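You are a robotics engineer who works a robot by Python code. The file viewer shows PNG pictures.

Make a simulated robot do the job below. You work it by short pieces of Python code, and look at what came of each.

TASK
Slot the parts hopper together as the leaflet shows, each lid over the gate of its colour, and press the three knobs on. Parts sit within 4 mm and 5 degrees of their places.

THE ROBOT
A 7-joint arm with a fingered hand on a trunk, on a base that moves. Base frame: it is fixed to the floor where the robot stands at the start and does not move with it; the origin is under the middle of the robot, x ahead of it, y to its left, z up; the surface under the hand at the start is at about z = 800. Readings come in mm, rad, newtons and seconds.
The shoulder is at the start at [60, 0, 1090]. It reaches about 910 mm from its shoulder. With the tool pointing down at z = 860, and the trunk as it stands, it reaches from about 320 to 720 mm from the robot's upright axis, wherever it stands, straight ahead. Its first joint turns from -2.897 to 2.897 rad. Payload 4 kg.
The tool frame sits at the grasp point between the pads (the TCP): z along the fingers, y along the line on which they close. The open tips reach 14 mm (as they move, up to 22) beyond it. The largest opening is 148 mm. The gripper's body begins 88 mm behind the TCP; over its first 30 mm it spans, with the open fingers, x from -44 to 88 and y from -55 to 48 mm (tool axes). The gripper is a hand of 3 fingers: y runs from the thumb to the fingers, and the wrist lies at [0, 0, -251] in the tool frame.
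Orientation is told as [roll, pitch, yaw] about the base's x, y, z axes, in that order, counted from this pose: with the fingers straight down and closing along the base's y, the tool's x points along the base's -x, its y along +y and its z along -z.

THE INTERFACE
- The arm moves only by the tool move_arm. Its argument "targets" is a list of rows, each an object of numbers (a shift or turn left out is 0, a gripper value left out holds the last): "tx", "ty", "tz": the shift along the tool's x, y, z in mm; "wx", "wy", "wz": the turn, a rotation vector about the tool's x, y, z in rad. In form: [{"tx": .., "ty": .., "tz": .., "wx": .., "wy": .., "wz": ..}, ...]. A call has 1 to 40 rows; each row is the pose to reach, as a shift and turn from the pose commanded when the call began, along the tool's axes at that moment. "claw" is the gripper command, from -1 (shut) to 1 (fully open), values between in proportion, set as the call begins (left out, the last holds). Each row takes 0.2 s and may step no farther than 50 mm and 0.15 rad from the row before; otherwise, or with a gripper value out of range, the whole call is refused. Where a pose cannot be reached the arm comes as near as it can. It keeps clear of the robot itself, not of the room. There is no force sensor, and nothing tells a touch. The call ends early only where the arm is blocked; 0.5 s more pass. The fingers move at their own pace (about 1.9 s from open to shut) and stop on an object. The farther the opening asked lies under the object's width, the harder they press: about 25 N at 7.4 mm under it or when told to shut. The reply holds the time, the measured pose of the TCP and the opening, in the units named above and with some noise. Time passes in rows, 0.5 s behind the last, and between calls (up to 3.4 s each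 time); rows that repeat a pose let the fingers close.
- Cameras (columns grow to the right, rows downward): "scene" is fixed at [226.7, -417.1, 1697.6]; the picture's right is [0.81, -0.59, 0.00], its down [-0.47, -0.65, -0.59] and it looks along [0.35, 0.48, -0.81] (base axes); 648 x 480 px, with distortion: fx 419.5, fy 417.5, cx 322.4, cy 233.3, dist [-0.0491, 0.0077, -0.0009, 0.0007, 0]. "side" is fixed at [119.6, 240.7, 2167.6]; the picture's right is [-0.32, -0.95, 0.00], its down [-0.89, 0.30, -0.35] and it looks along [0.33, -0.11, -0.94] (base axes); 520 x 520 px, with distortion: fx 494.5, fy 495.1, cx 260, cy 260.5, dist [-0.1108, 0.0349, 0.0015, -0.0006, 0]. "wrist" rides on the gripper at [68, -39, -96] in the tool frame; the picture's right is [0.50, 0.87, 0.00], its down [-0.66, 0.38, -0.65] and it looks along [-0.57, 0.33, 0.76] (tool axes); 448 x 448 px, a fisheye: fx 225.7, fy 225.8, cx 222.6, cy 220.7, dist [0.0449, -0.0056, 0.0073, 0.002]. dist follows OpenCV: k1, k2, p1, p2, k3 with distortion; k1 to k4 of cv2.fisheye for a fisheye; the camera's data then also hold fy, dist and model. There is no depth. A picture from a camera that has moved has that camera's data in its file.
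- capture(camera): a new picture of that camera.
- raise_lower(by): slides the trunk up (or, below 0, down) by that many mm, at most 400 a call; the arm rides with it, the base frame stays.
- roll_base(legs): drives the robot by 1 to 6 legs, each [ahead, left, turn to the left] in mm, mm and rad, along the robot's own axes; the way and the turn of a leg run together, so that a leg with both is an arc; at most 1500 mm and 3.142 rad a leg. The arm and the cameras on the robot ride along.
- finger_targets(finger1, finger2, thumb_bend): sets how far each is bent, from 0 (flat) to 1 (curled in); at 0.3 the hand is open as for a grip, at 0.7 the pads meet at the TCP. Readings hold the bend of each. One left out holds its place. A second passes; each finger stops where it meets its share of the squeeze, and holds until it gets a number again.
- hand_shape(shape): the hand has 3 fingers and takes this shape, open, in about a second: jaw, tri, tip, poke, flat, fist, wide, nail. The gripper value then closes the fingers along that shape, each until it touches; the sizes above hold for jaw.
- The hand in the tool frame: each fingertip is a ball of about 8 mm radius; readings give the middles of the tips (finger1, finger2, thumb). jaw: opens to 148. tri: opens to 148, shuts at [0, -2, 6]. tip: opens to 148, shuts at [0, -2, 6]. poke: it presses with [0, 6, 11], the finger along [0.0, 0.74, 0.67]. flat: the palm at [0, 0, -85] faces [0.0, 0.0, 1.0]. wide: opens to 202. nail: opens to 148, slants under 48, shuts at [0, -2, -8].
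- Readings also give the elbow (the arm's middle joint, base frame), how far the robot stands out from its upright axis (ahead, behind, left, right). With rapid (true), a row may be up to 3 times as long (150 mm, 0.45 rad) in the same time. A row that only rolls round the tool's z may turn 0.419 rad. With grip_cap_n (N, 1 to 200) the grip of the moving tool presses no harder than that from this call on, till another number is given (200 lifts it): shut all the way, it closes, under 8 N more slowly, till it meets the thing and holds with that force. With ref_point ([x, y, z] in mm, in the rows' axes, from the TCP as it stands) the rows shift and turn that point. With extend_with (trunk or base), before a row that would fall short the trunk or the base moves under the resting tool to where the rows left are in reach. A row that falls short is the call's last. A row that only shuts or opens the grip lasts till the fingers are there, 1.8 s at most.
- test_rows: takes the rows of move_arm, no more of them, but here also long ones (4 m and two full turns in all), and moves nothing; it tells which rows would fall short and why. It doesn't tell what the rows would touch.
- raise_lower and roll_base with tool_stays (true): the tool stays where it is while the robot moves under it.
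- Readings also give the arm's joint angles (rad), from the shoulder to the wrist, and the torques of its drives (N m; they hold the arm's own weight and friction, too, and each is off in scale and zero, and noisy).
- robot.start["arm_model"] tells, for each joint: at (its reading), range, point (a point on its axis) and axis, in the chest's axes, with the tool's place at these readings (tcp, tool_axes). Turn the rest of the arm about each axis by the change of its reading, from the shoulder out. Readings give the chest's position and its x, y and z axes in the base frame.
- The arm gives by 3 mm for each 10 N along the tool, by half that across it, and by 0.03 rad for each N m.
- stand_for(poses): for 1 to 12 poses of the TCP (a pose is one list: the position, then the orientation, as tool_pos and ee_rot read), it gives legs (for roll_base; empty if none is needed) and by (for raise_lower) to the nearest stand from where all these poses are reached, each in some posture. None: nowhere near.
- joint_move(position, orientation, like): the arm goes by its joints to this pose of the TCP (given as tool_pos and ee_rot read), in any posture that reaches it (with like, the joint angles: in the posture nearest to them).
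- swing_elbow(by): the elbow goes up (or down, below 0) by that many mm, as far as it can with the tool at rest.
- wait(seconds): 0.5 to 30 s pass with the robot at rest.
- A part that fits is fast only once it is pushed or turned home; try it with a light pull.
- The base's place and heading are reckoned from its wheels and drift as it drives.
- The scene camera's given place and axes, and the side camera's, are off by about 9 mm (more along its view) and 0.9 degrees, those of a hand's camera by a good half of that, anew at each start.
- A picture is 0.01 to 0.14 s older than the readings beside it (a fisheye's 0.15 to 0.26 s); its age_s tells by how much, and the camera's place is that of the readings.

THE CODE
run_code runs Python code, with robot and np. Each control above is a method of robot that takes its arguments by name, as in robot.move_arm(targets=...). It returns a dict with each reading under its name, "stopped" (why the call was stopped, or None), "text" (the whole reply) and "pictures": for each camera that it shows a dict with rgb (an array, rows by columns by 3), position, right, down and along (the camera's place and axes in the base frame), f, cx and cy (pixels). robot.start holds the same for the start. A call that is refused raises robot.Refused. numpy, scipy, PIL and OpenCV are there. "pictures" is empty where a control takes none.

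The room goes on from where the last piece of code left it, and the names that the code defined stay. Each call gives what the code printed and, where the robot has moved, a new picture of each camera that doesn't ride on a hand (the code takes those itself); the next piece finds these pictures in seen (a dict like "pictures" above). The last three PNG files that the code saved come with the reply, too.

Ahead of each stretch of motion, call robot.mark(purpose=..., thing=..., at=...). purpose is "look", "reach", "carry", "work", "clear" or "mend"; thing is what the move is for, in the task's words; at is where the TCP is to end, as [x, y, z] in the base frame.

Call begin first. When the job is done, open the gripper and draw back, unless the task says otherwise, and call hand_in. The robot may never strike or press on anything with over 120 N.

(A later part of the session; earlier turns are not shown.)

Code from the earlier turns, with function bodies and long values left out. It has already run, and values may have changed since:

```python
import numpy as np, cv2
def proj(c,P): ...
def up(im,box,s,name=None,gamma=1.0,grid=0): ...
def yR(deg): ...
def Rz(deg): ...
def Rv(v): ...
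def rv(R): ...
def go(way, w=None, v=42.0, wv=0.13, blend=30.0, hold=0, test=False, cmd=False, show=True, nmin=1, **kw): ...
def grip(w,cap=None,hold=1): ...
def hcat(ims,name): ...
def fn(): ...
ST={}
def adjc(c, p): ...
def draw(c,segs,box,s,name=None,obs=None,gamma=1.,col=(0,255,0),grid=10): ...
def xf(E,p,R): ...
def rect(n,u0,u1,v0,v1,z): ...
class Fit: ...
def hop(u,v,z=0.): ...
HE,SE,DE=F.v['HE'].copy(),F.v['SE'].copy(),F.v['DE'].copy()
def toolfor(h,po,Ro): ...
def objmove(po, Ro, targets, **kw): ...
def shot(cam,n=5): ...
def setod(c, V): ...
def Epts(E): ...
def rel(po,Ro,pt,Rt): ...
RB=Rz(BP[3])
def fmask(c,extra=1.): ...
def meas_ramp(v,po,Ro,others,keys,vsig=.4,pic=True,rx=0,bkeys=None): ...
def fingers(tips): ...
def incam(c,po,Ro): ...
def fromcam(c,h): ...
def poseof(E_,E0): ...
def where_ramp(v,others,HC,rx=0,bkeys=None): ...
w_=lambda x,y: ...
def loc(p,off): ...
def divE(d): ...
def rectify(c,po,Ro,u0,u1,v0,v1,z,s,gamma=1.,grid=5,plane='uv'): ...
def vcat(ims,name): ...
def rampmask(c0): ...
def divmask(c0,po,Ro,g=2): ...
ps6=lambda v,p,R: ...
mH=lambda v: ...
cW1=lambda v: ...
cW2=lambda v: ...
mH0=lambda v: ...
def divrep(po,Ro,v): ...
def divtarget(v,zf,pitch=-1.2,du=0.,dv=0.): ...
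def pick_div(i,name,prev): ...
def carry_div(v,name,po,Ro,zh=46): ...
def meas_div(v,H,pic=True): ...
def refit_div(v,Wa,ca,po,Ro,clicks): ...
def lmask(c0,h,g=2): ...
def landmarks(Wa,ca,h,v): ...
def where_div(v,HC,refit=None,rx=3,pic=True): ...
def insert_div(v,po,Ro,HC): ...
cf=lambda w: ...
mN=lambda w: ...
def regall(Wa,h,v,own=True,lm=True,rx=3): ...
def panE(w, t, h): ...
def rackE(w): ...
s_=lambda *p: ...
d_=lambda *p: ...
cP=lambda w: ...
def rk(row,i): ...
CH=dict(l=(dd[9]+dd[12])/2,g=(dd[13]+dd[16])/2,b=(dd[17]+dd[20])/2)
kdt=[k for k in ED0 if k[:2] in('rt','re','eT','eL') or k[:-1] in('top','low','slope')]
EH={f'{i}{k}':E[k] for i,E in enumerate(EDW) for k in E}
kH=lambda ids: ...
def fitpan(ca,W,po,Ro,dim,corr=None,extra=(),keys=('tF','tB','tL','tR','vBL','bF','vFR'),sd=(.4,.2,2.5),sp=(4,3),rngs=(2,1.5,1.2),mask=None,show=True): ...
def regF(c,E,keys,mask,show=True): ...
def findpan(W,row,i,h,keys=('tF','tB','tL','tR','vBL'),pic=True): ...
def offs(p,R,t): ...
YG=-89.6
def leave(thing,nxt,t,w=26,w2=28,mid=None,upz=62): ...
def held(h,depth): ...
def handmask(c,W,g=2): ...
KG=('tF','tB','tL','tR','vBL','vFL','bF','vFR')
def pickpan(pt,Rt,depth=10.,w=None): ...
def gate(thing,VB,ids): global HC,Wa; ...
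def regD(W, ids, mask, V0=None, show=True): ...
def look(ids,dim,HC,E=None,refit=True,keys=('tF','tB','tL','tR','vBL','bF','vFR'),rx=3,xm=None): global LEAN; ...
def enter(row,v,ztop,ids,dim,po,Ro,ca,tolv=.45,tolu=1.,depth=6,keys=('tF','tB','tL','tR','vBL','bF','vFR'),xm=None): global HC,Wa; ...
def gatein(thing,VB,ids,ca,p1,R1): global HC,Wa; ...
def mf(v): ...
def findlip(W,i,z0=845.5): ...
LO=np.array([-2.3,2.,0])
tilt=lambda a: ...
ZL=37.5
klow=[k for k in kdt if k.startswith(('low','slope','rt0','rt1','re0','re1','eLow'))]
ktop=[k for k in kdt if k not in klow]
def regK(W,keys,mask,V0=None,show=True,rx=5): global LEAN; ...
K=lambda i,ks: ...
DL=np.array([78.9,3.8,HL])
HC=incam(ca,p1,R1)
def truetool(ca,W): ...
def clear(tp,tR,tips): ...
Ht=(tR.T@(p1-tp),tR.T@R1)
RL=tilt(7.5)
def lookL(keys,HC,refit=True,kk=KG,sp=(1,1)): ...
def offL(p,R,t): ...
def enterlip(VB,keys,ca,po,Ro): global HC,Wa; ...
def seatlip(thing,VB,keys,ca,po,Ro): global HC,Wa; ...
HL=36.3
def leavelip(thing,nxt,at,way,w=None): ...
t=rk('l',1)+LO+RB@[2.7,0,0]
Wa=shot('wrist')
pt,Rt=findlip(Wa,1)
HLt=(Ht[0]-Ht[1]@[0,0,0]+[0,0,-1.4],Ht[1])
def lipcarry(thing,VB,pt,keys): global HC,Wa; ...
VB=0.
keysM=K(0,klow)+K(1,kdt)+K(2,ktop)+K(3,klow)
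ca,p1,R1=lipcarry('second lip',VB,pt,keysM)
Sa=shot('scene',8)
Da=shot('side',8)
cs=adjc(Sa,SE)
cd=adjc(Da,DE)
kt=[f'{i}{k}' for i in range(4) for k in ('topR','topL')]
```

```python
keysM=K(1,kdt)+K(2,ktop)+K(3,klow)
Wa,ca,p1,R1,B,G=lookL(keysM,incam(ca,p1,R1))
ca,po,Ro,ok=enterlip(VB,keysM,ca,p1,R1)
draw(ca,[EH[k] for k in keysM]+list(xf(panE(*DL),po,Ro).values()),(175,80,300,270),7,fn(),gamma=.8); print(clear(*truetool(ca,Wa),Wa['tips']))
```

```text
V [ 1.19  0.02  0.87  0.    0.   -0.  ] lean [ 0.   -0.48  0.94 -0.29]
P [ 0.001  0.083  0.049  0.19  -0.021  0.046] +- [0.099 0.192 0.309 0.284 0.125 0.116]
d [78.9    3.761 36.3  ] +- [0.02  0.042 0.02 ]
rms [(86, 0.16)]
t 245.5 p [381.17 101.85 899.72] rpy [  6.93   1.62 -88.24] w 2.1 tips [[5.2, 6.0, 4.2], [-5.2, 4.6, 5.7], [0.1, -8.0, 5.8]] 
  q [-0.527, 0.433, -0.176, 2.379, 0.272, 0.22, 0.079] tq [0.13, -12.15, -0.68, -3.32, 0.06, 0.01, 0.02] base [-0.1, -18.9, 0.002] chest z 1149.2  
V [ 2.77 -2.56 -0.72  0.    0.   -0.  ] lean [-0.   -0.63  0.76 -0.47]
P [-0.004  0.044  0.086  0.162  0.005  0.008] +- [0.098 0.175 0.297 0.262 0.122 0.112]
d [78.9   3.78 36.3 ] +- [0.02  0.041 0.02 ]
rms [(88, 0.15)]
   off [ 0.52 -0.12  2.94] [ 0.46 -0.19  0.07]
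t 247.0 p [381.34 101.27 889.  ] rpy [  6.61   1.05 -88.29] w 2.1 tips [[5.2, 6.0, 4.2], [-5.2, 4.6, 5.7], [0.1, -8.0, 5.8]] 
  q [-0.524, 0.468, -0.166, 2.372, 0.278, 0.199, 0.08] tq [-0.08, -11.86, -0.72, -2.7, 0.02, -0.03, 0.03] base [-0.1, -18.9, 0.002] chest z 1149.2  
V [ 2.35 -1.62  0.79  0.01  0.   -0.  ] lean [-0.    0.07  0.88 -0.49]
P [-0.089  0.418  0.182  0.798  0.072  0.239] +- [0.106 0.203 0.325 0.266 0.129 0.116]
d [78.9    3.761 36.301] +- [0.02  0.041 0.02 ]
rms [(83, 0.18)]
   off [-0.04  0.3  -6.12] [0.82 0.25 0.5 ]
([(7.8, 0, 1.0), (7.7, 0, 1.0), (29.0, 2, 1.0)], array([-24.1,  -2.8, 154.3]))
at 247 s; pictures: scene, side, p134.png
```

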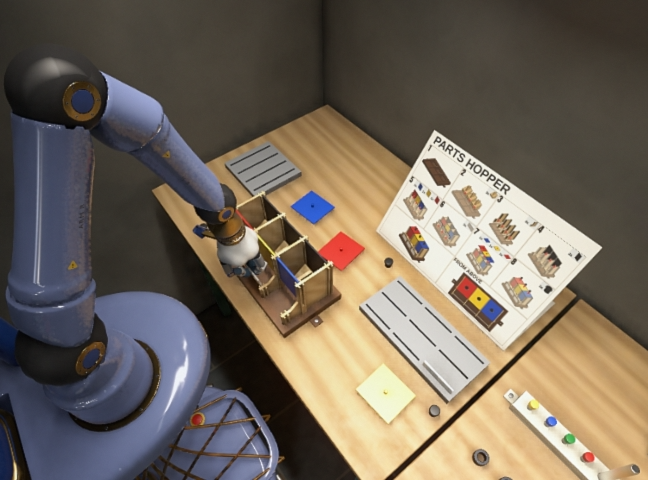

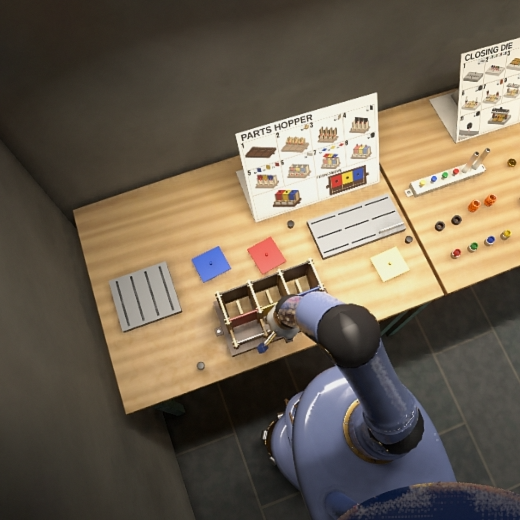

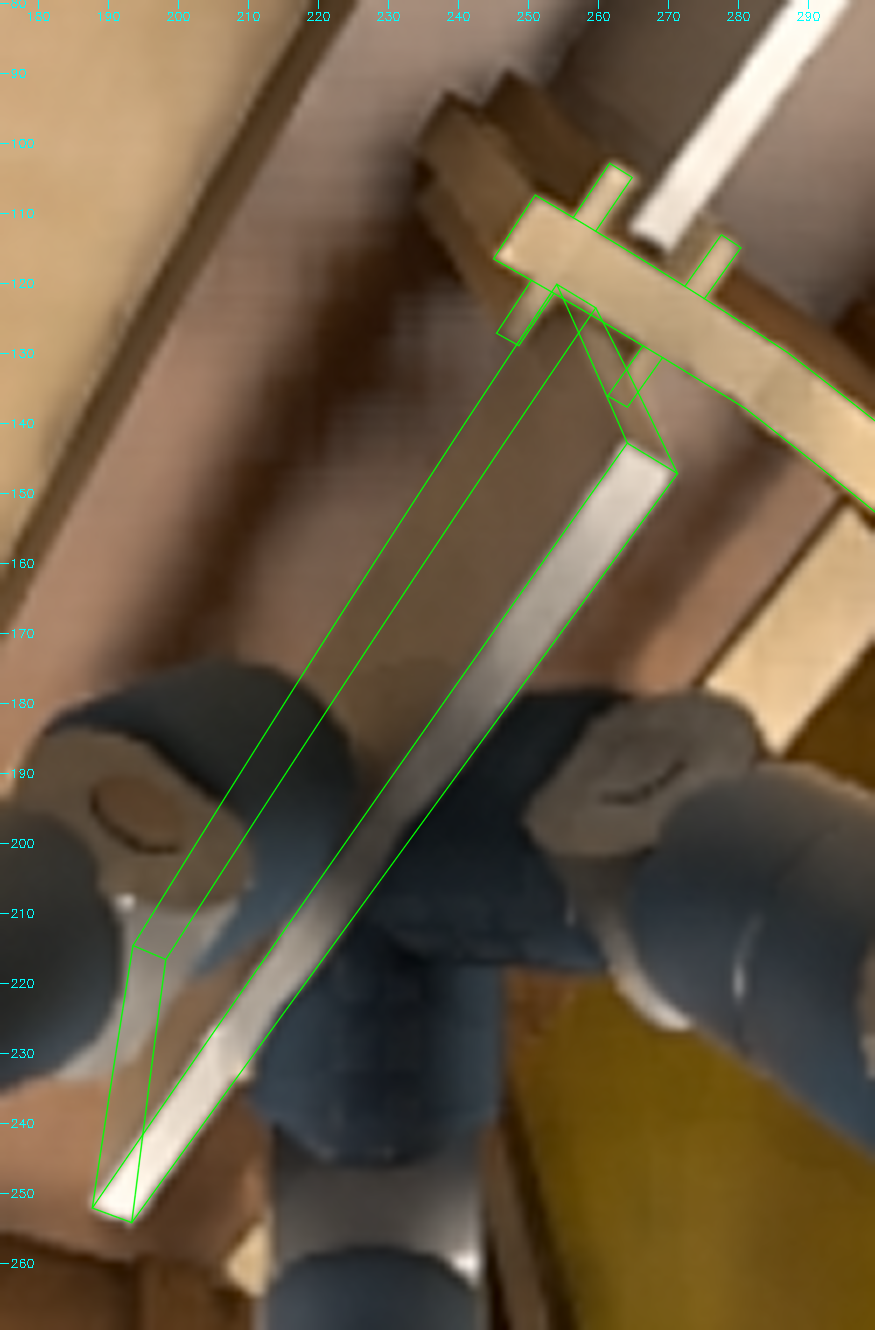

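```python
def seatlip(thing,VB,keys,ca,po,Ro):
    global HC,Wa
    robot.mark(purpose='work',thing=thing,at=[float(x) for x in hop(CH['l'],VB,33)])
    HC=incam(ca,po,Ro); vv=(RB.T@(po-hop(0,0)))[1]*.5+VB*.5
    objmove(po,Ro,[(hop(CH['l']+.8,vv,22),RL),(hop(CH['l']+2.3,vv,-2.2),RL)],v=6,hold=1,blend=5)
    Wa,ca,p,R,B,G=lookL(keys,HC,refit=False)
    top=p+R@[0,0,HL]; print('rigid top',RB.T@(top-hop(0,0)),clear(*truetool(ca,Wa),Wa['tips']))
    Ru=tilt(2); p,R,G=fitpan(ca,Wa,top+RB@[1,0,0]-Ru@[0,0,HL],Ru,DL,keys=('tF','tB','tL','tR'),sd=(.02,.05,.02),sp=(1.5,1),rngs=(2.5,1.5,1.2))
    print('top',RB.T@(p+R@[0,0,HL]-hop(CH['l'],VB)),np.degrees(RB.T@rv(R@RB.T)))
    draw(ca,[EH[k] for k in keys]+list(xf(panE(*DL),p,R).values()),(160,80,400,290),6,fn(),gamma=.8); return ca,p,R
ca,po,Ro=seatlip('second lip',VB,K(1,kdt)+K(2,klow+ktop)+K(3,klow),ca,po,Ro)
```

```text
t 249.0 p [384.   101.21 859.86] rpy [  6.83   0.14 -88.75] w 2.2 tips [[4.5, 5.8, 4.4], [-5.3, 6.0, 5.3], [-0.5, -7.1, 4.9]] 
  q [-0.511, 0.569, -0.141, 2.351, 0.29, 0.119, 0.089] tq [0.15, -7.43, 0.1, -0.74, -0.1, 0.32, -0.04] base [-0.1, -19.0, 0.002] chest z 1149.3  
V [ 1.81 -1.54 -0.43  0.   -0.    0.  ] lean [-0.    0.19 -0.15  0.62]
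rigid top [-62.48   0.01  36.99] ([(6.1, 0, 1.0), (6.0, 0, 1.0), (24.0, 2, 1.0)], array([-22.8,  -1.2, 124.3]))
P [ 0.837 -0.4    0.02   0.163  0.239  0.094] +- [0.663 0.668 0.691 0.62  0.883 0.329]
d [78.9    3.799 36.3  ] +- [0.02  0.045 0.02 ]
rms [(34, 0.17)]
top [-0.55 -0.49 37.04] [ 0.16 -1.76  0.1 ]
at 249 s; pictures: scene, side, p135.png
```

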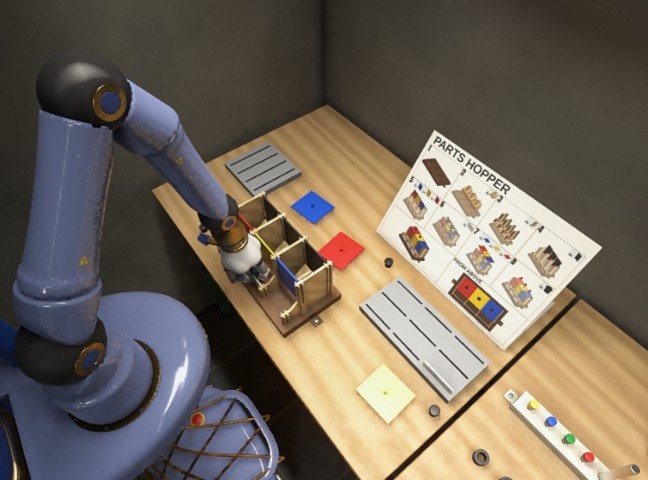

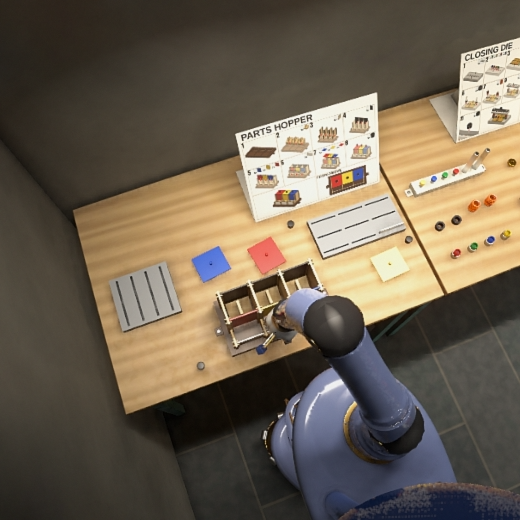

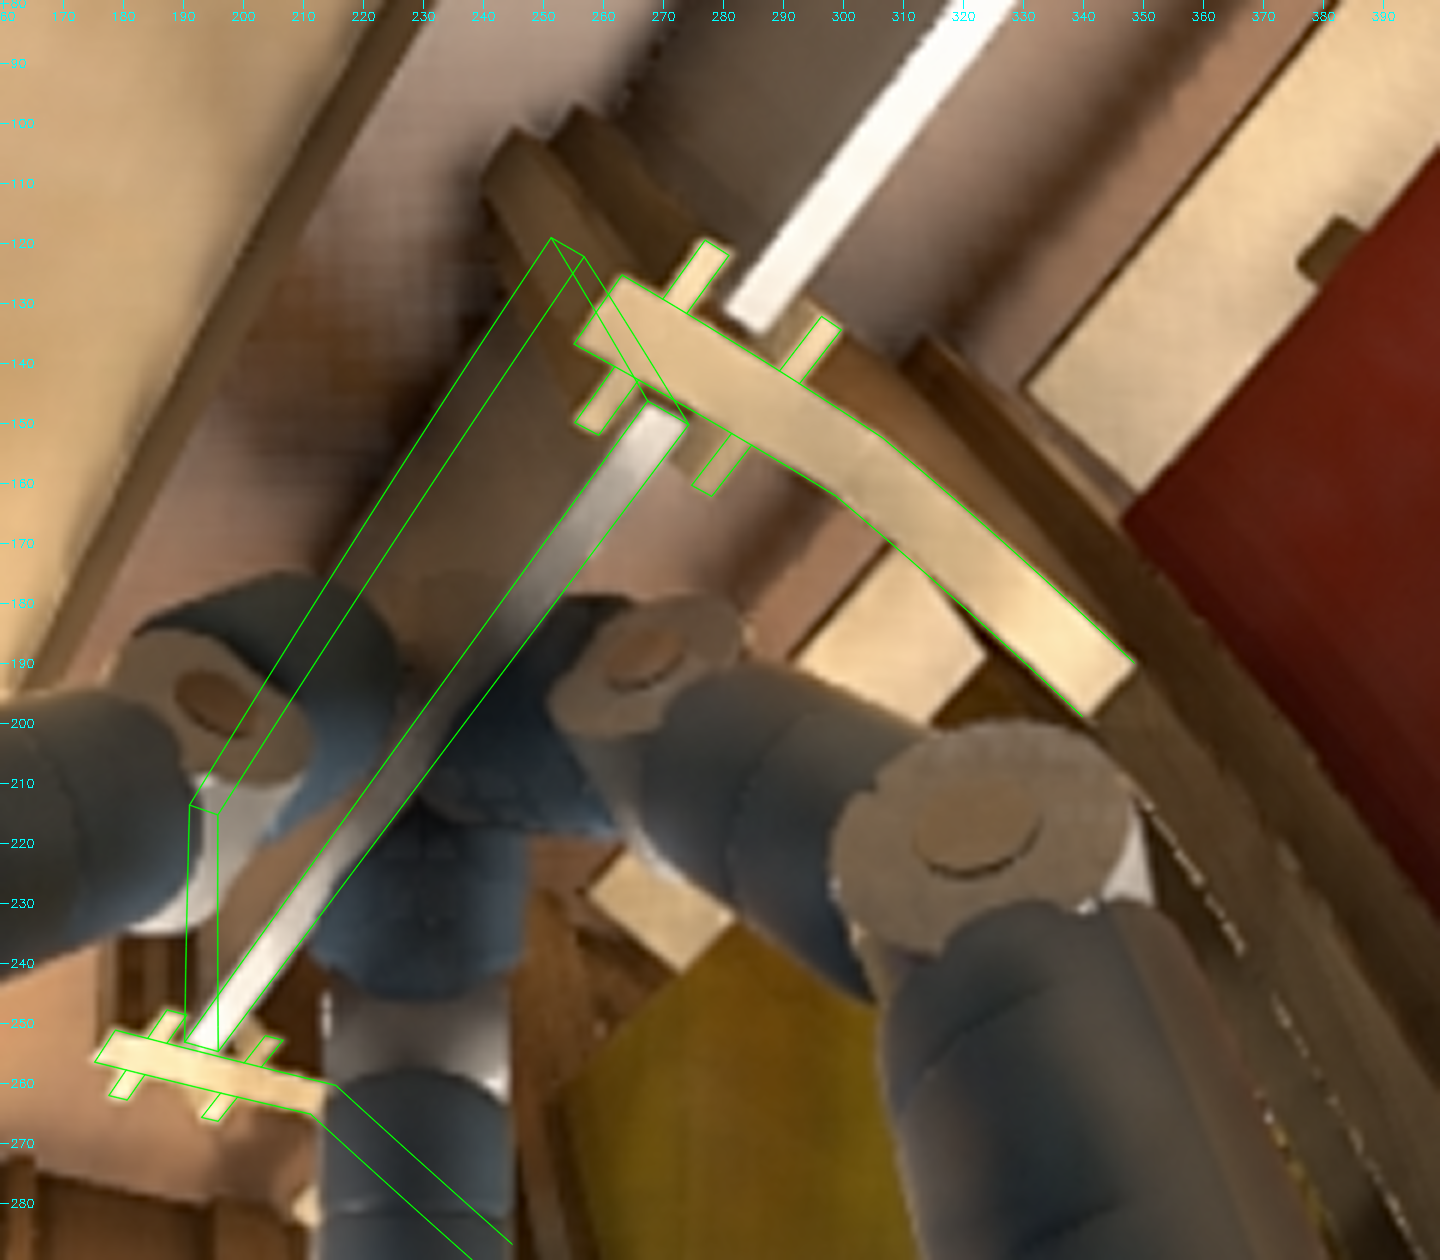

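```python
LO=np.array([-3.,0.5,0]); t=rk('l',2)+LO+RB@[2.7,0,0]; t[2]=846
leavelip('second lip','third lip',t-[0,0,4],[(np.r_[t[:2]+[-55,130],990],yR(YG)),(t+[0,0,27],yR(YG))])
Wa=shot('wrist'); pt,Rt=findlip(Wa,2); print(pt)
```

```text
t 250.2 p [383.63 100.73 854.99] rpy [  6.79   0.08 -88.84] w 15.3 tips [[10.3, 10.4, 3.4], [-10.0, 9.5, 5.1], [-0.4, -12.7, 5.1]] 
  q [-0.508, 0.579, -0.134, 2.353, 0.291, 0.108, 0.089] tq [0.1, -13.68, -0.65, -2.26, -0.02, -0.04, 0.02] base [-0.1, -18.9, 0.002] chest z 1149.1  
t 254.4 p [ 568.52 -319.48  872.91] rpy [  0.07   0.11 -89.68] w 14.2 tips [[12.4, 7.8, 5.9], [-12.2, 8.3, 5.5], [0.2, -14.7, 6.5]] 
  q [0.295, 1.096, -0.452, 1.157, 0.487, 0.99, -0.805] tq [-0.2, -21.43, -2.81, -5.48, 0.04, 0.01, -0.02] base [-0.1, -18.9, 0.002] chest z 1148.9  
P [ 0.155  0.343  1.293 -0.036  0.046 -0.198] +- [0.143 0.219 0.489 0.197 0.496 0.141]
rms [(54, 0.15)]
[ 565.21 -319.08  846.79]
at 254 s; pictures: scene, side, p136.png
```

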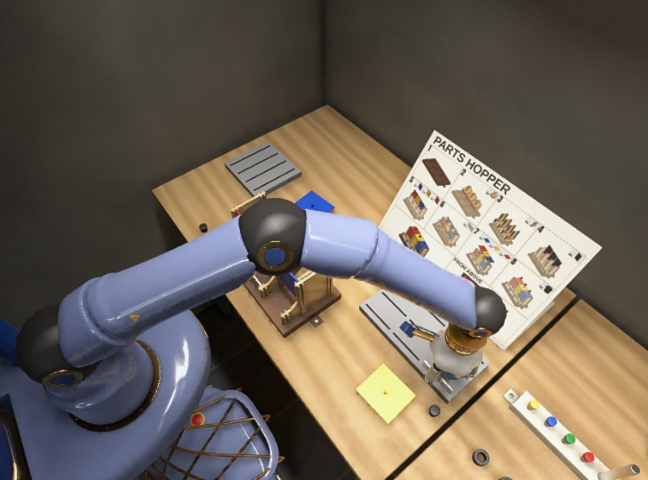

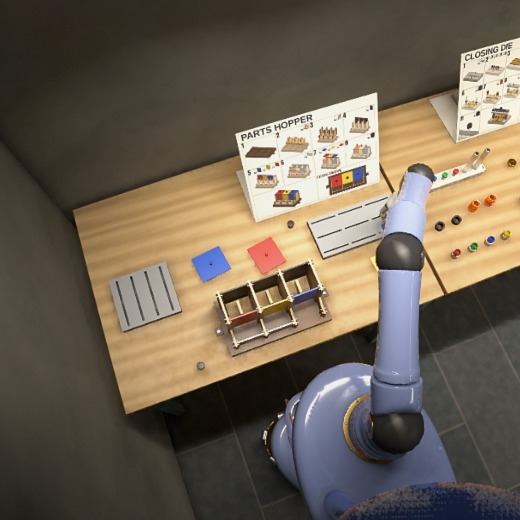

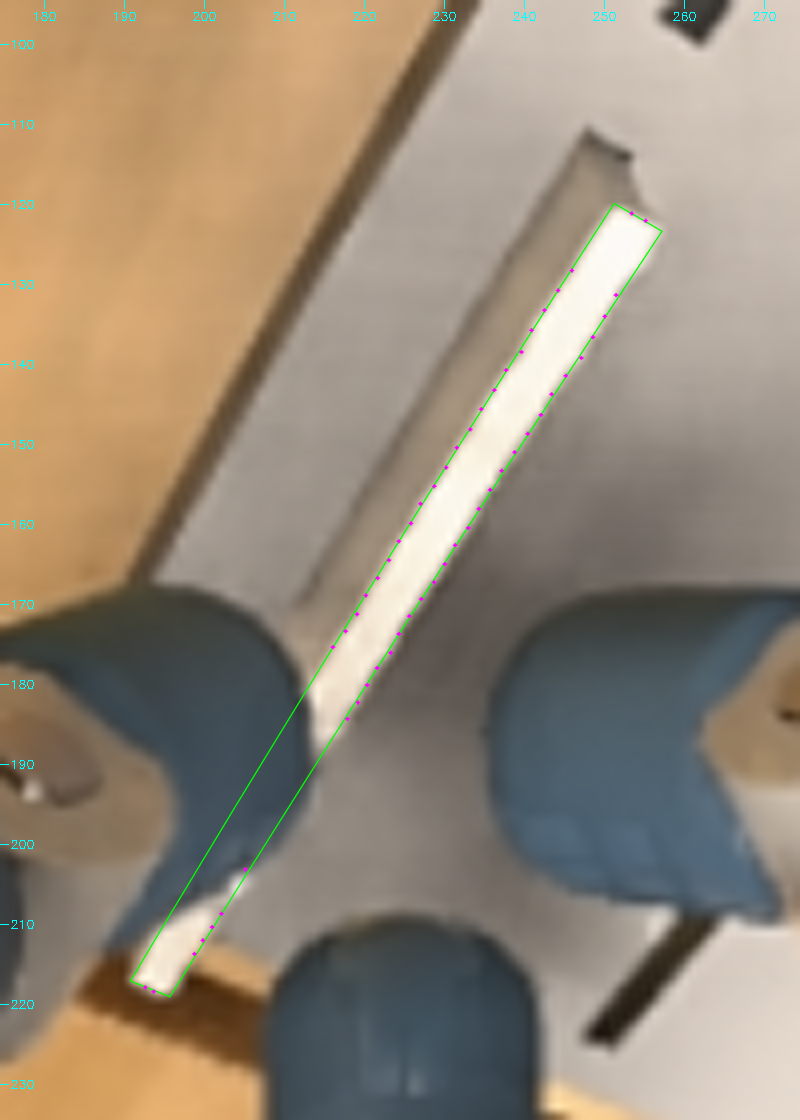

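```python
VB=-86.03; keysR=K(2,kdt)+K(3,ktop)
H=(HLt[0],HLt[1]@Rv([0,0,np.radians(-1.1)]))
pT,RT=toolfor(H,hop(CH['l']-2.,VB+1.,ZL+10),RL)
g=pt+RB@[2.7,0,0]; g[2]=842.5; Rg=yR(-89.7)
way=[(g+[0,0,70],Rg),(np.array([450,-175,932.]),Rg),(np.array([381,-75,932.]),RT),(pT+[-3,-8,22],RT),(pT,RT)]
go(way+[toolfor(H,hop(CH['l']+2.3,VB,-2.2),RL)],test=True)
g,Rg=pickpan(pt,RB,pt[2]-842.5,w=27)
robot.mark(purpose='carry',thing='third lip',at=[float(x) for x in pT])
go(way,v=36,blend=30,hold=2)
W=shot('wrist'); c0=adjc(W,HE); HC=incam(c0,W['tp']+W['tR']@H[0],W['tR']@H[1])
Wa,ca,p1,R1,B,G=lookL(keysR,HC,sp=(2,1.5)); offL(p1,R1,hop(CH['l'],VB,ZL)); print(clear(*truetool(ca,Wa),Wa['tips']))
draw(ca,[EH[k] for k in keysR]+list(xf(panE(*DL),p1,R1).values()),(140,0,448,330),4,fn(),gamma=.8)
G.pic([0],(175,100,290,270),8,fn(),gamma=.8)
```

```text
14 every row is in reach
fingertips at the last pose, as now bent (base frame): [[399.0, 25.0, 852.0], [399.0, 1.0, 851.0], [376.0, 13.0, 849.0]]
t 255.7 p [ 568.55 -319.44  843.15] rpy [  0.14   0.04 -89.58] w 26.5 tips [[17.9, 10.6, 5.5], [-17.6, 11.1, 6.4], [0.2, -20.2, 5.7]] 
  q [0.304, 1.145, -0.433, 1.152, 0.494, 0.942, -0.808] tq [0.86, -21.16, -3.03, -5.7, -0.04, 0.11, 0.05] base [-0.1, -18.9, 0.002] chest z 1148.9  
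t 257.0 p [ 568.88 -319.65  843.07] rpy [  0.15   0.03 -89.58] w 4.4 tips [[8.7, 5.2, 5.4], [-7.8, 5.4, 7.5], [-0.6, -13.5, 6.1]] 
  q [0.304, 1.145, -0.433, 1.152, 0.494, 0.941, -0.808] tq [0.37, -20.93, -3.13, -5.22, -0.07, 0.29, 0.02] base [-0.1, -18.9, 0.002] chest z 1148.9  
t 260.7 p [384.02  16.38 906.61] rpy [  6.1    1.43 -89.89] w 3.6 tips [[4.7, 3.9, 5.1], [-4.9, 4.7, 5.5], [-0.5, -9.9, 4.5]] 
  q [-0.405, 0.401, -0.333, 2.424, 0.567, 0.267, -0.442] tq [0.4, -11.17, -0.91, -2.92, 0.11, -0.02, -0.02] base [-0.1, -18.9, 0.002] chest z 1149.8  
V [ 2.3  -1.62 -0.9   0.   -0.   -0.  ] lean [-0.   -0.   -0.22  0.15]
P [ 1.604 -0.57  -0.166  0.313 -4.233 -0.828] +- [0.189 0.364 0.449 0.418 0.193 0.153]
d [78.9    3.749 36.3  ] +- [0.02  0.041 0.02 ]
rms [(63, 0.24)]
   off [1.67 0.61 9.34] [ 0.59 -4.16 -1.1 ]
([(7.2, 0, 1.0), (8.5, 0, 1.0), (39.0, 2, 1.0)], array([-23.6, -89.3, 170.1]))
at 261 s; pictures: scene, side, p137.png, p138.png
```

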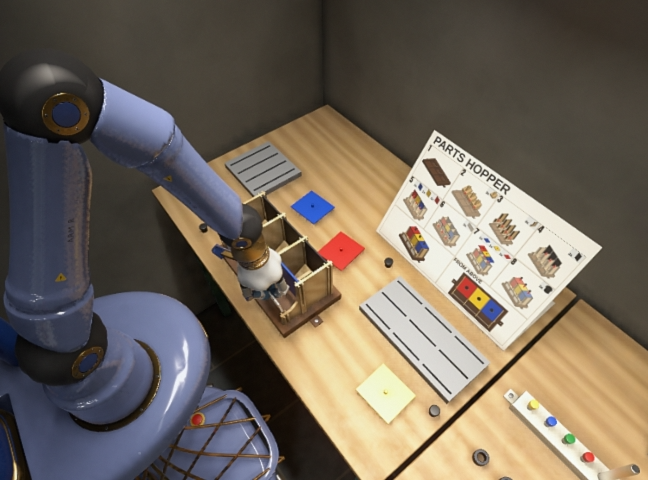

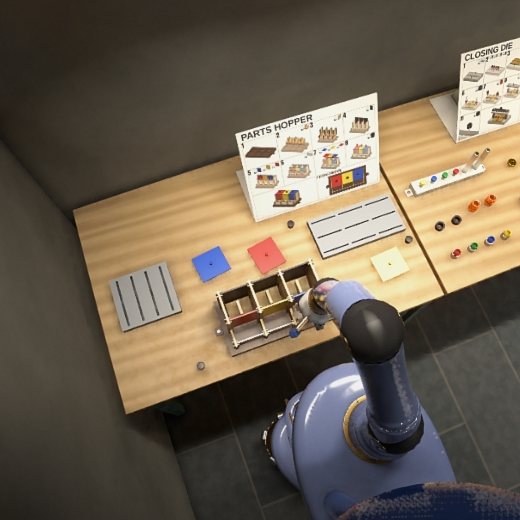

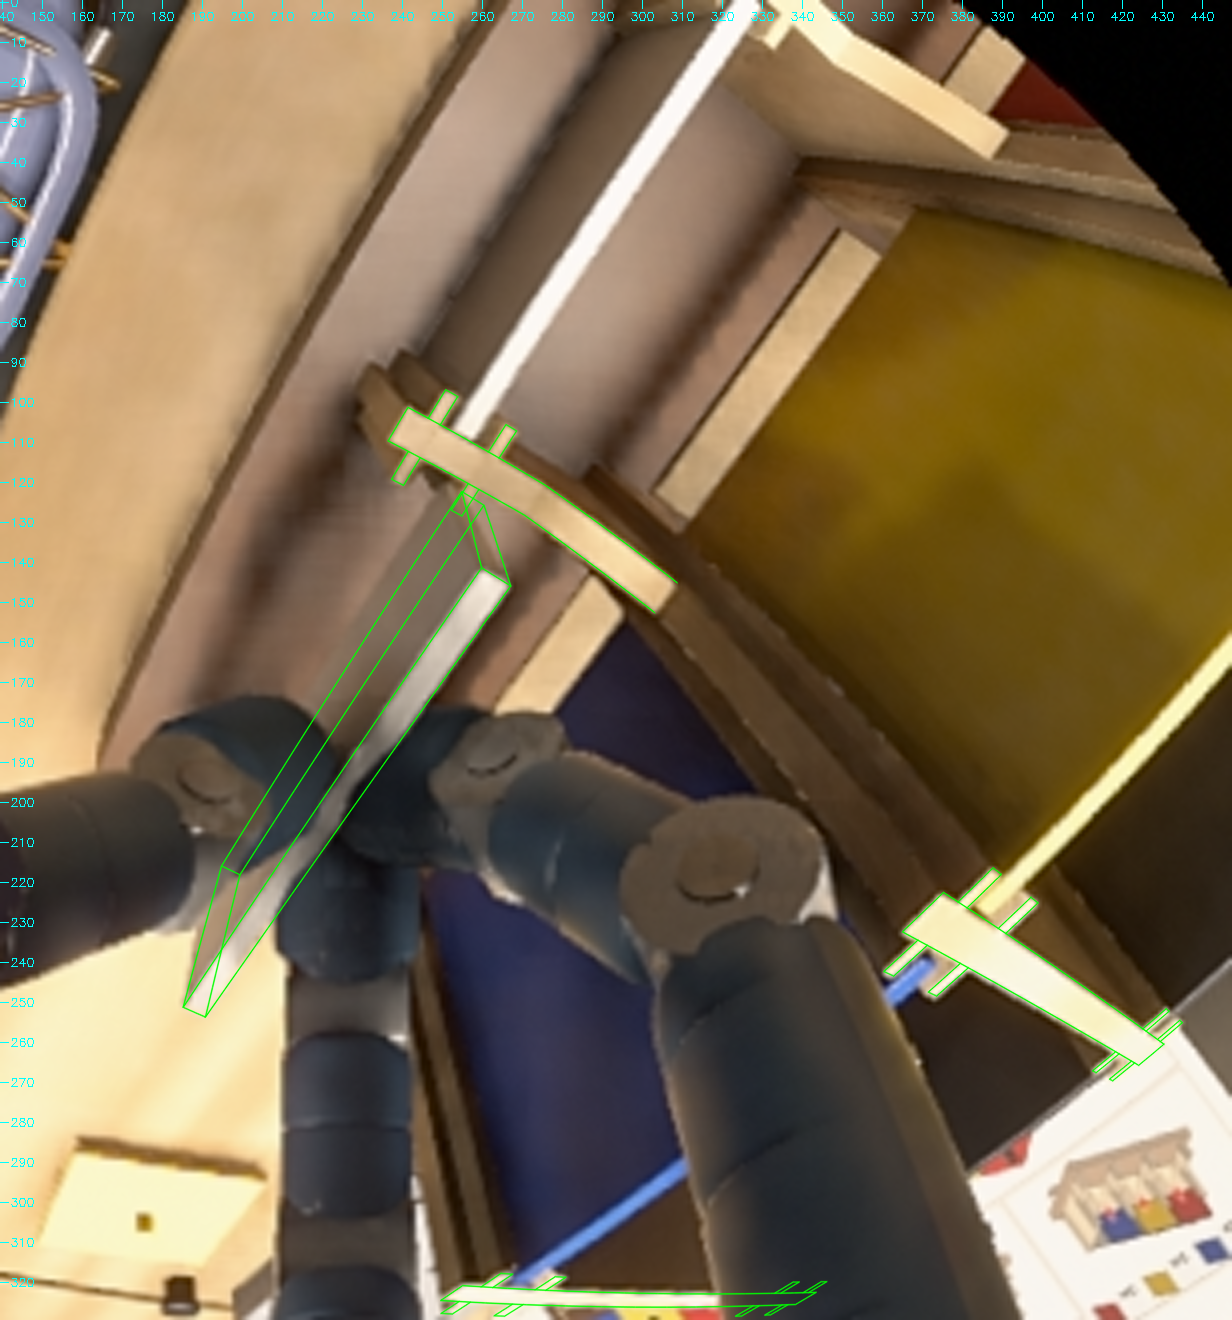

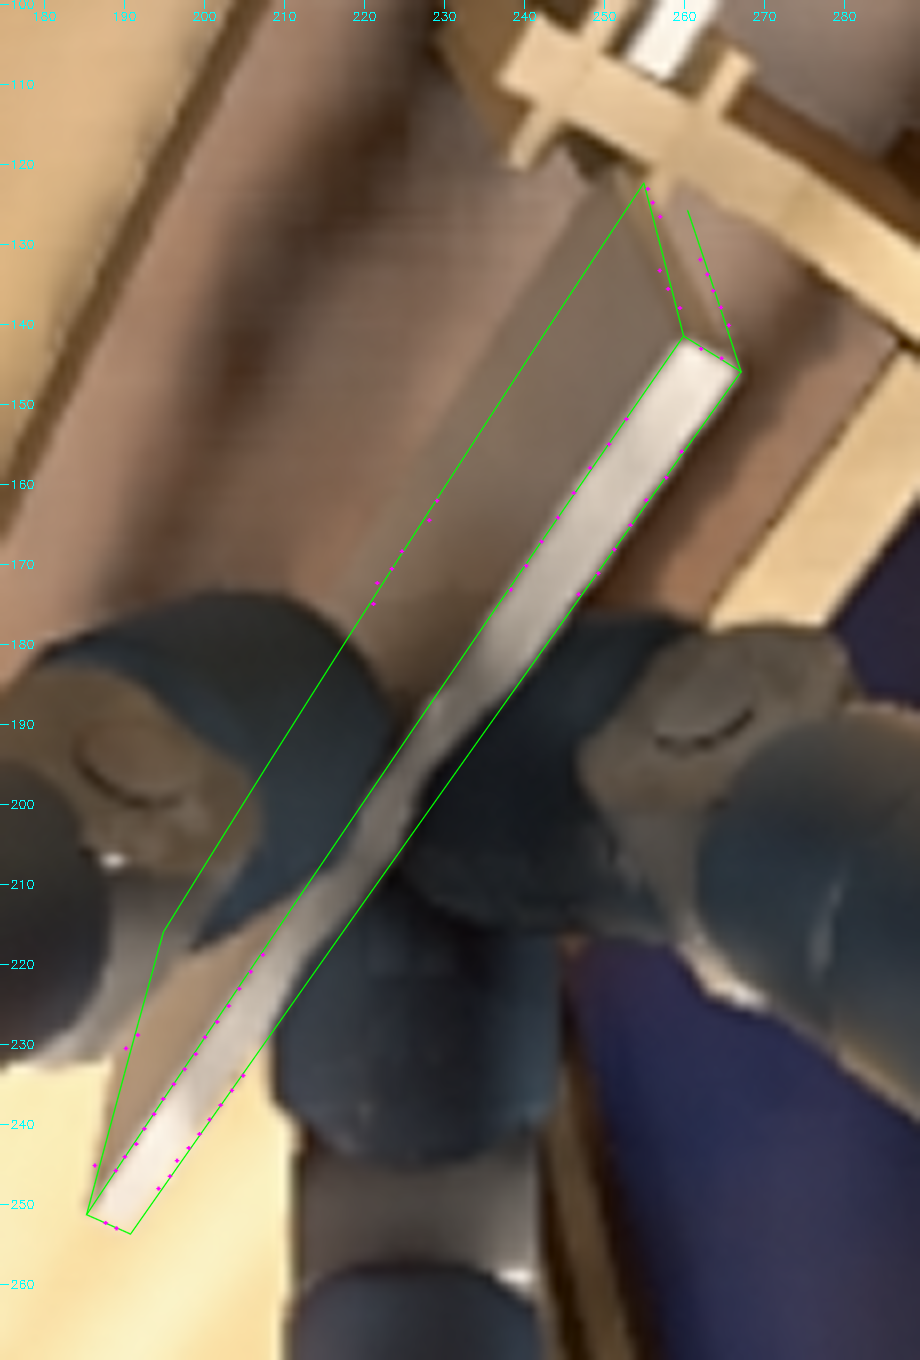

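```python
po,Ro=fromcam(ca,HC)
corr=[(ca,'vFL',0,(250.7,121.2)),(ca,'vFL',1,(259.8,141.7)),(ca,'vBL',1,(267,146)),(ca,'tR',1,(185.3,251.3)),(ca,'tR',0,(190.7,253.6))]
p1,R1,G=fitpan(ca,Wa,po,Ro,DL,corr,sd=(.02,.05,.02),sp=(3,1.5),keys=KG,rngs=(1.3,1.2))
offL(p1,R1,hop(CH['l'],VB,ZL)); G.pic([0],(175,100,290,270),8,fn(),gamma=.8)
im=ca['rgbf']; x=np.clip((im-np.array([80,65,55]))*3.2,0,255); up(x,(205,105,280,185),14,fn())
```

```text
init res [ 0.1 -0.1  0.   0.  -0.1  0.  -0.1  0.1  0.1 -0. ]
P [-1.45  -0.908 -0.871  0.012  0.894 -0.887] +- [0.099 0.201 0.338 0.275 0.13  0.116]
d [78.9    3.765 36.3  ] +- [0.02  0.041 0.02 ]
rms [(91, 0.18)]
   off [-1.27  0.29  8.24] [ 0.31  0.97 -1.19]
at 261 s; pictures: p139.png, p140.png
```

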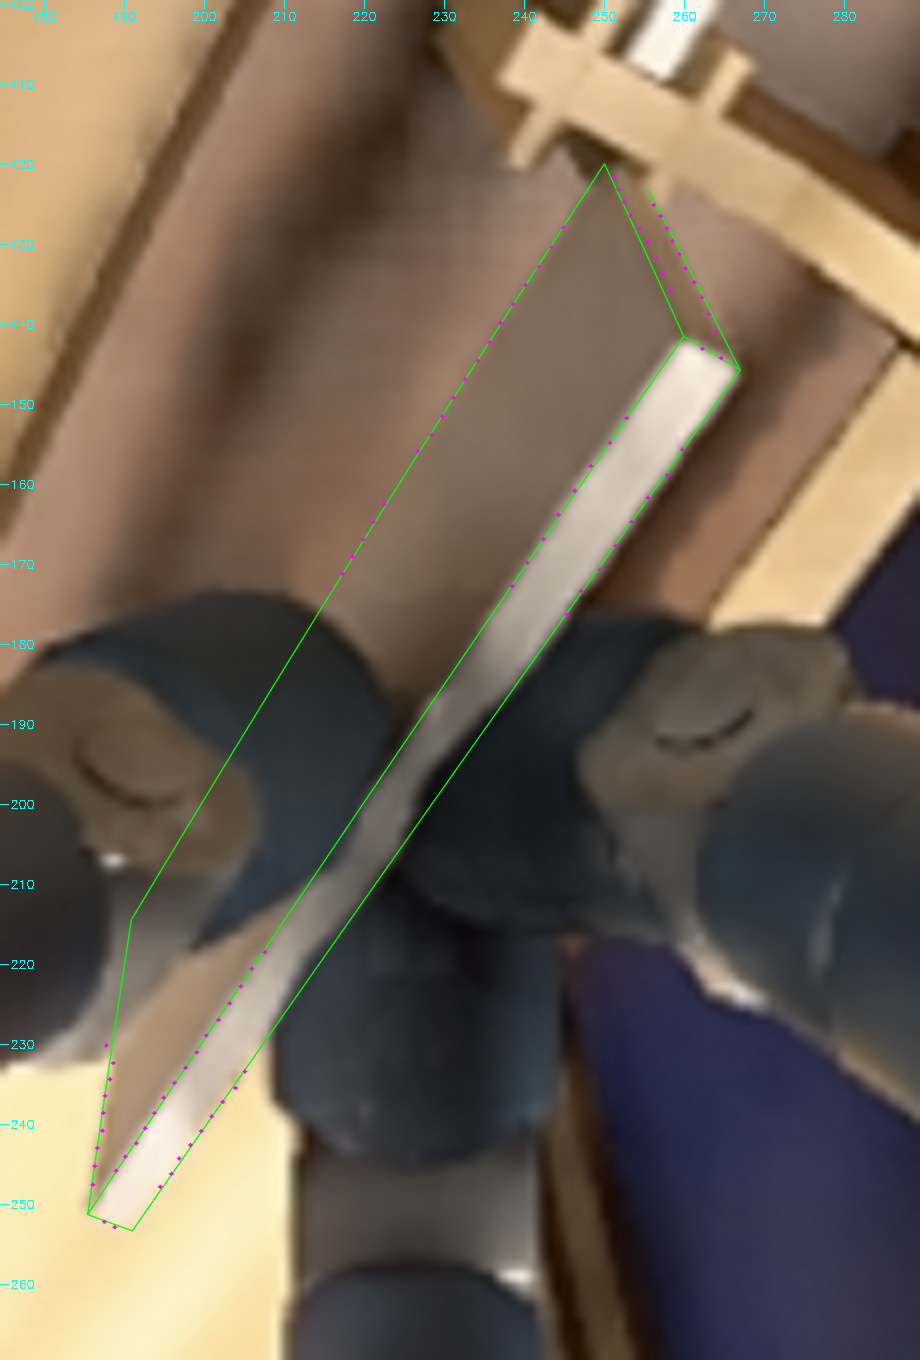

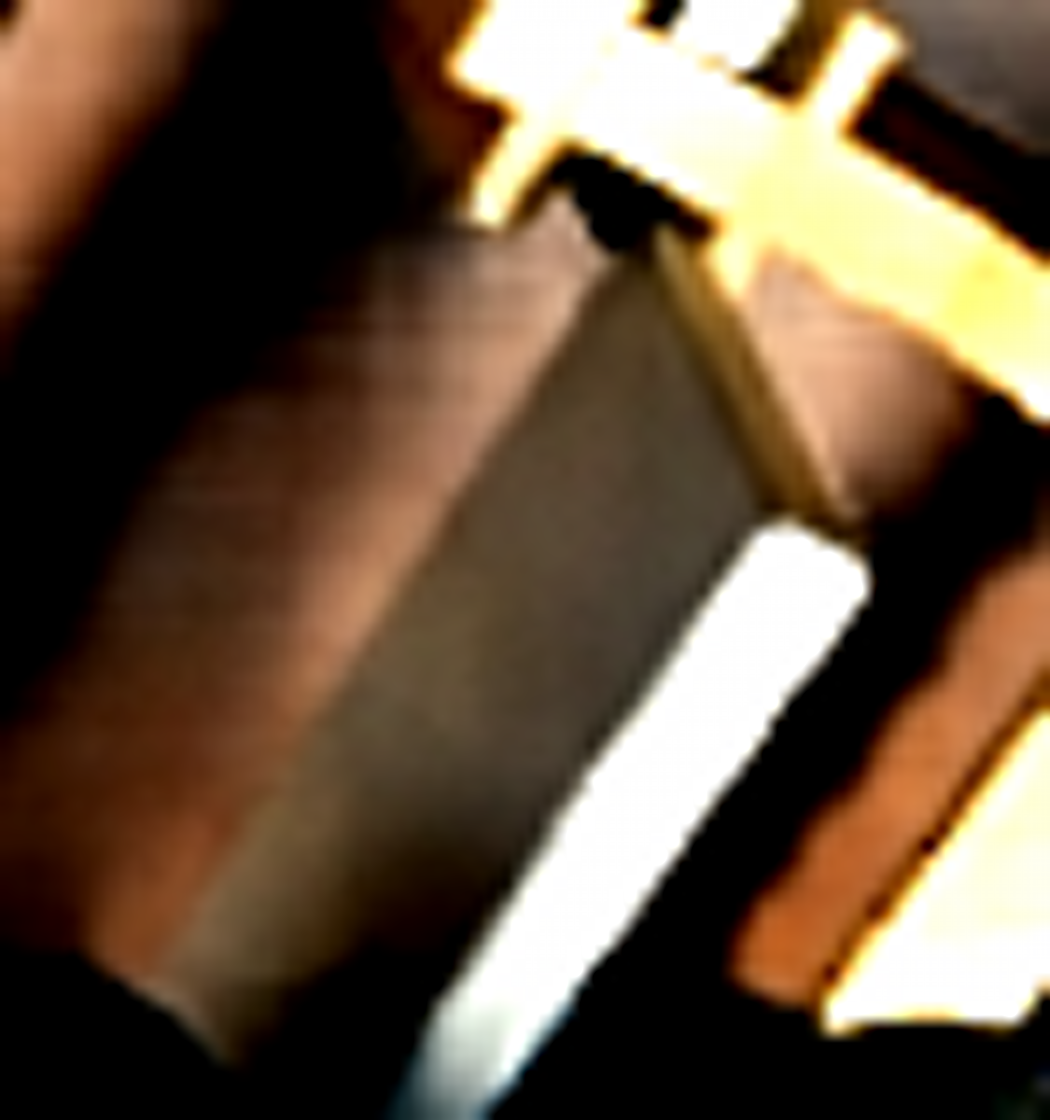

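```python
ca,po,Ro,ok=enterlip(VB,keysR,ca,p1,R1)
d,a=offL(po,Ro,hop(CH['l'],VB,ZL))
if ok and d[2]<-5 and np.abs(a).max()<1.3 and np.abs(d[:2]).max()<1.4: ca,po,Ro=seatlip('third lip',VB,K(2,kdt)+K(3,klow+ktop),ca,po,Ro)
else: draw(ca,[EH[k] for k in keysR]+list(xf(panE(*DL),po,Ro).values()),(175,80,300,270),7,fn(),gamma=.8)
```

```text
t 261.5 p [385.46  16.79 901.51] rpy [  6.94   1.2  -88.65] w 3.6 tips [[4.7, 3.9, 5.1], [-4.9, 4.7, 5.5], [-0.5, -9.9, 4.5]] 
  q [-0.368, 0.412, -0.291, 2.431, 0.586, 0.229, -0.483] tq [-0.02, -10.81, -1.44, -3.13, -0.07, -0.01, 0.03] base [-0.1, -18.9, 0.002] chest z 1149.8  
V [ 1.26 -2.02 -0.58  0.01 -0.01 -0.  ] lean [ 0.    0.   -0.07  0.09]
P [ 0.011 -0.007 -0.099 -0.02   0.031 -0.03 ] +- [0.101 0.182 0.321 0.258 0.128 0.111]
d [78.9    3.763 36.3  ] +- [0.02  0.041 0.02 ]
rms [(90, 0.17)]
   off [-0.19  0.2   3.38] [ 0.11 -0.15 -0.06]
t 262.9 p [385.8   16.56 889.9 ] rpy [  6.8    1.28 -88.61] w 3.6 tips [[4.7, 3.9, 5.1], [-4.9, 4.7, 5.5], [-0.5, -9.9, 4.5]] 
  q [-0.319, 0.442, -0.237, 2.429, 0.616, 0.194, -0.515] tq [0.92, -12.0, -0.64, -2.55, 0.04, -0.14, 0.01] base [-0.1, -18.9, 0.002] chest z 1149.8  
V [ 2.3  -1.83  0.92  0.   -0.    0.  ] lean [-0.    0.   -0.06 -0.32]
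P [-0.491  0.232  0.048  0.399  0.722  0.54 ] +- [0.1   0.2   0.334 0.272 0.125 0.116]
d [78.9    3.757 36.301] +- [0.02  0.042 0.02 ]
rms [(90, 0.17)]
   off [ 0.57  0.33 -6.74] [0.26 0.78 0.72]
   off [ 0.57  0.26 -6.74] [0.26 0.78 0.72]
t 265.0 p [386.51  16.29 860.02] rpy [  7.55   0.88 -89.21] w 3.8 tips [[5.1, 5.1, 5.2], [-5.2, 4.5, 5.5], [0.1, -9.5, 3.8]] 
  q [-0.178, 0.538, -0.077, 2.423, 0.665, 0.065, -0.564] tq [1.03, -7.63, -0.39, -0.11, -0.03, 0.13, 0.0] base [-0.1, -18.9, 0.002] chest z 1149.9  
V [ 3.55 -1.79  0.03  0.   -0.01  0.  ] lean [ 0.    0.   -1.19  0.23]
rigid top [-61.73 -86.23  35.98] ([(5.0, 0, 1.0), (5.6, 0, 1.0), (24.6, 2, 1.0)], array([-22.9, -87.8, 125.7]))
P [ 0.669 -0.383  0.429  0.099  0.046  0.161] +- [0.661 0.658 0.679 0.613 0.876 0.324]
d [78.9    3.811 36.3  ] +- [0.02  0.044 0.02 ]
rms [(39, 0.15)]
top [-0.11 -0.64 36.43] [ 0.1  -1.95  0.16]
at 265 s; pictures: scene, side, p141.png
```

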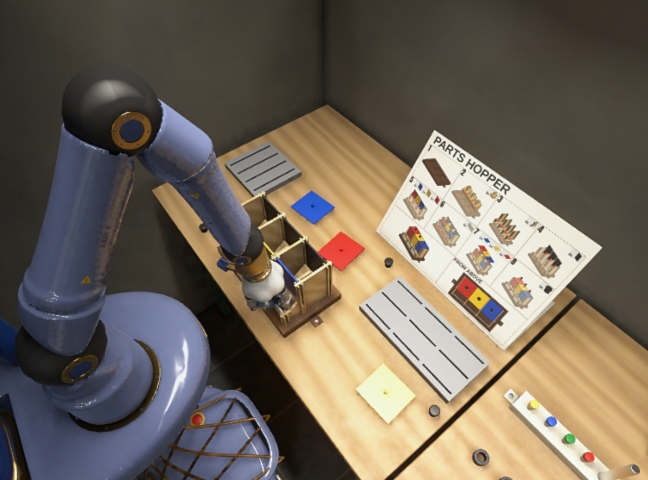

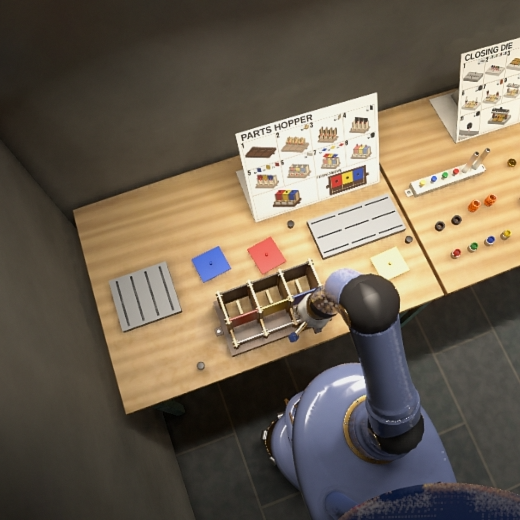

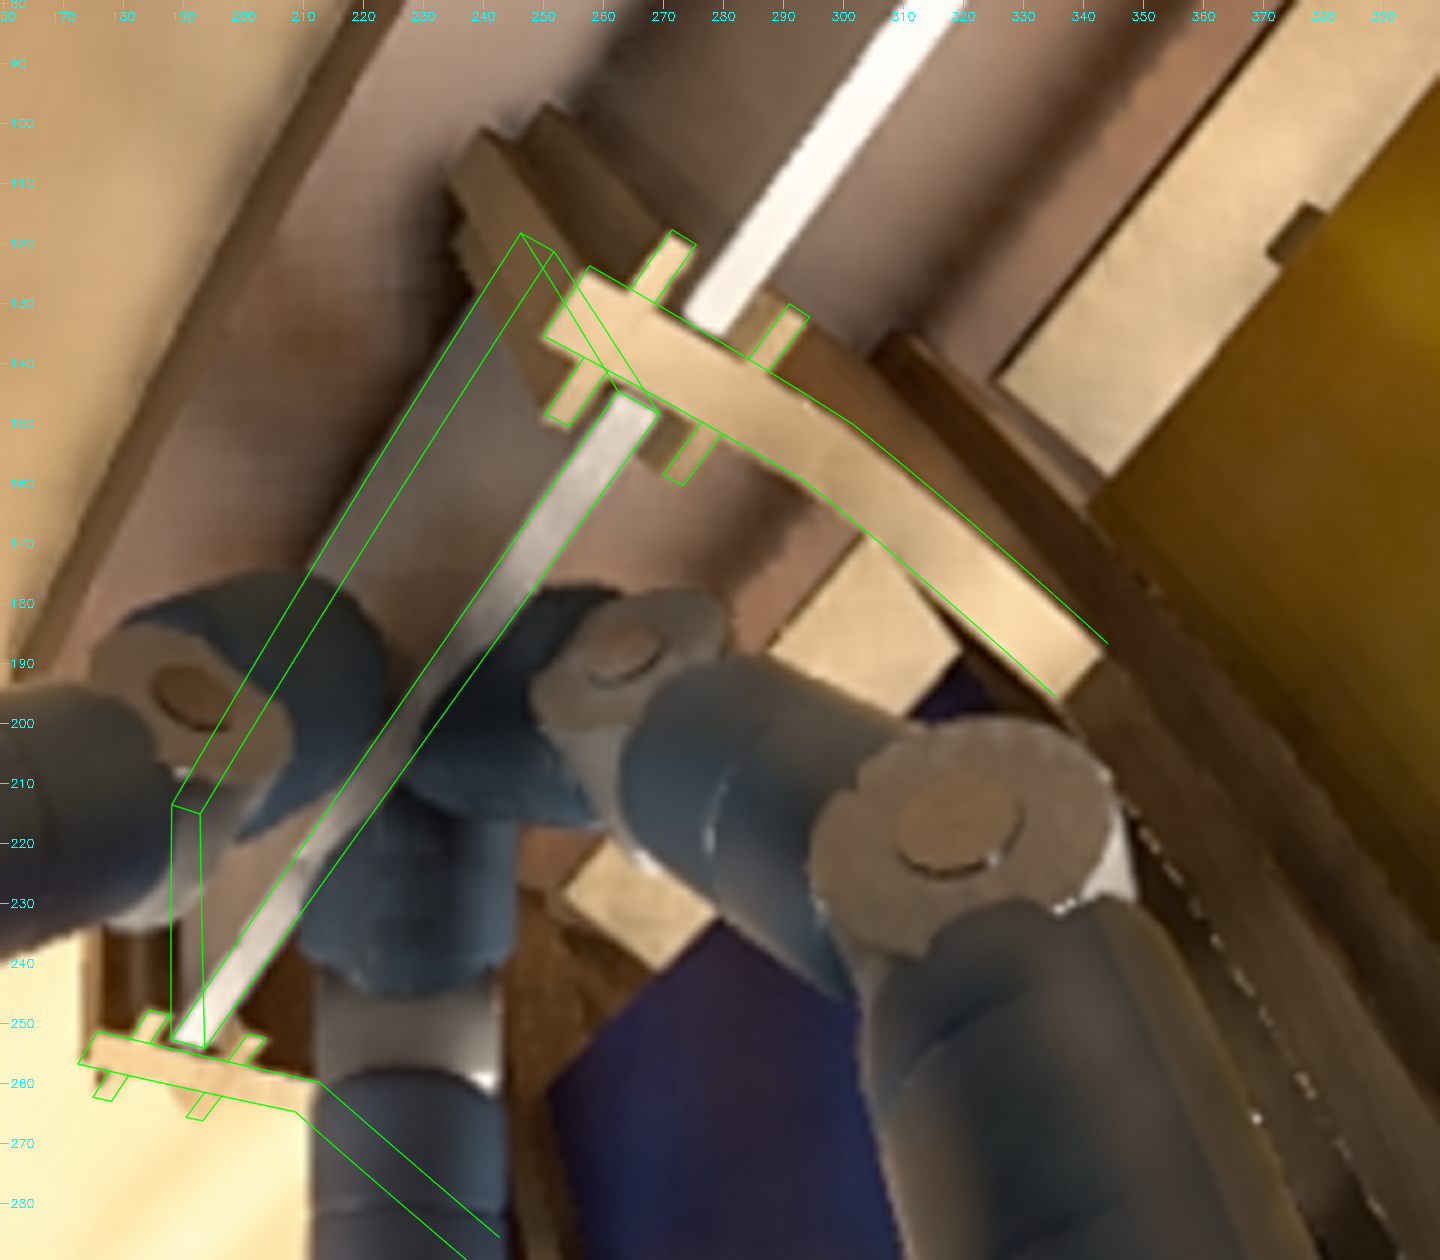

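```python
Sa=shot('scene',10); Da=shot('side',10); cs=adjc(Sa,SE); cd=adjc(Da,DE)
def lidE(L,Wd,t=4.):
    E=rect('t',-L/2,L/2,-Wd/2,Wd/2,0.); E.update(rect('b',-L/2,L/2,-Wd/2,Wd/2,-t)); return E
LID={}
for n,(x,y,a) in dict(blue=(635,223,100),red=(610,60,12),yellow=(466,-282,96)).items():
    G=Fit(); G.add('P',[x,y,814,a],[4,4,3,3]); G.add('d',[91,82],[2,2]); mf=lambda v:xf(lidE(*v['d']),v['P'][:3],Rz(np.radians(v['P'][3]) ) if False else Rv([0,0,np.radians(v['P'][3])]))
    for c in(cs,cd): G.see(lambda v,c=c:c,mf,['tF','tL','tB','tR'],thr=4)
    print(n); G.solve((3,2,1.3)); LID[n]=G.v['P'].copy(); 
    segs=[mf(G.v)[k] for k in('tF','tL','tB','tR')]; ims=[]
    for c in(cs,cd):
        q=proj(c,[np.array([x,y,814.])])[0].astype(int); ims.append(draw(c,segs,(q[0]-36,q[1]-34,q[0]+36,q[1]+34),9))
    hcat(ims,fn())
```

```text
blue
P [640.454 225.454 811.871  99.612] +- [0.287 0.255 0.508 0.341]
d [92.964 84.516] +- [0.381 0.372]
rms [(48, 0.15), (48, 0.16)]
red
P [613.729  61.202 811.019  11.195] +- [0.282 0.209 0.492 0.323]
d [94.119 84.681] +- [0.418 0.329]
rms [(48, 0.15), (49, 0.17)]
yellow
P [ 469.159 -276.928  813.635   95.617] +- [0.195 0.129 0.569 0.224]
d [91.729 82.691] +- [0.255 0.243]
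rms [(73, 0.02), (46, 0.13)]
at 265 s; pictures: p142.png, p143.png, p144.png
```

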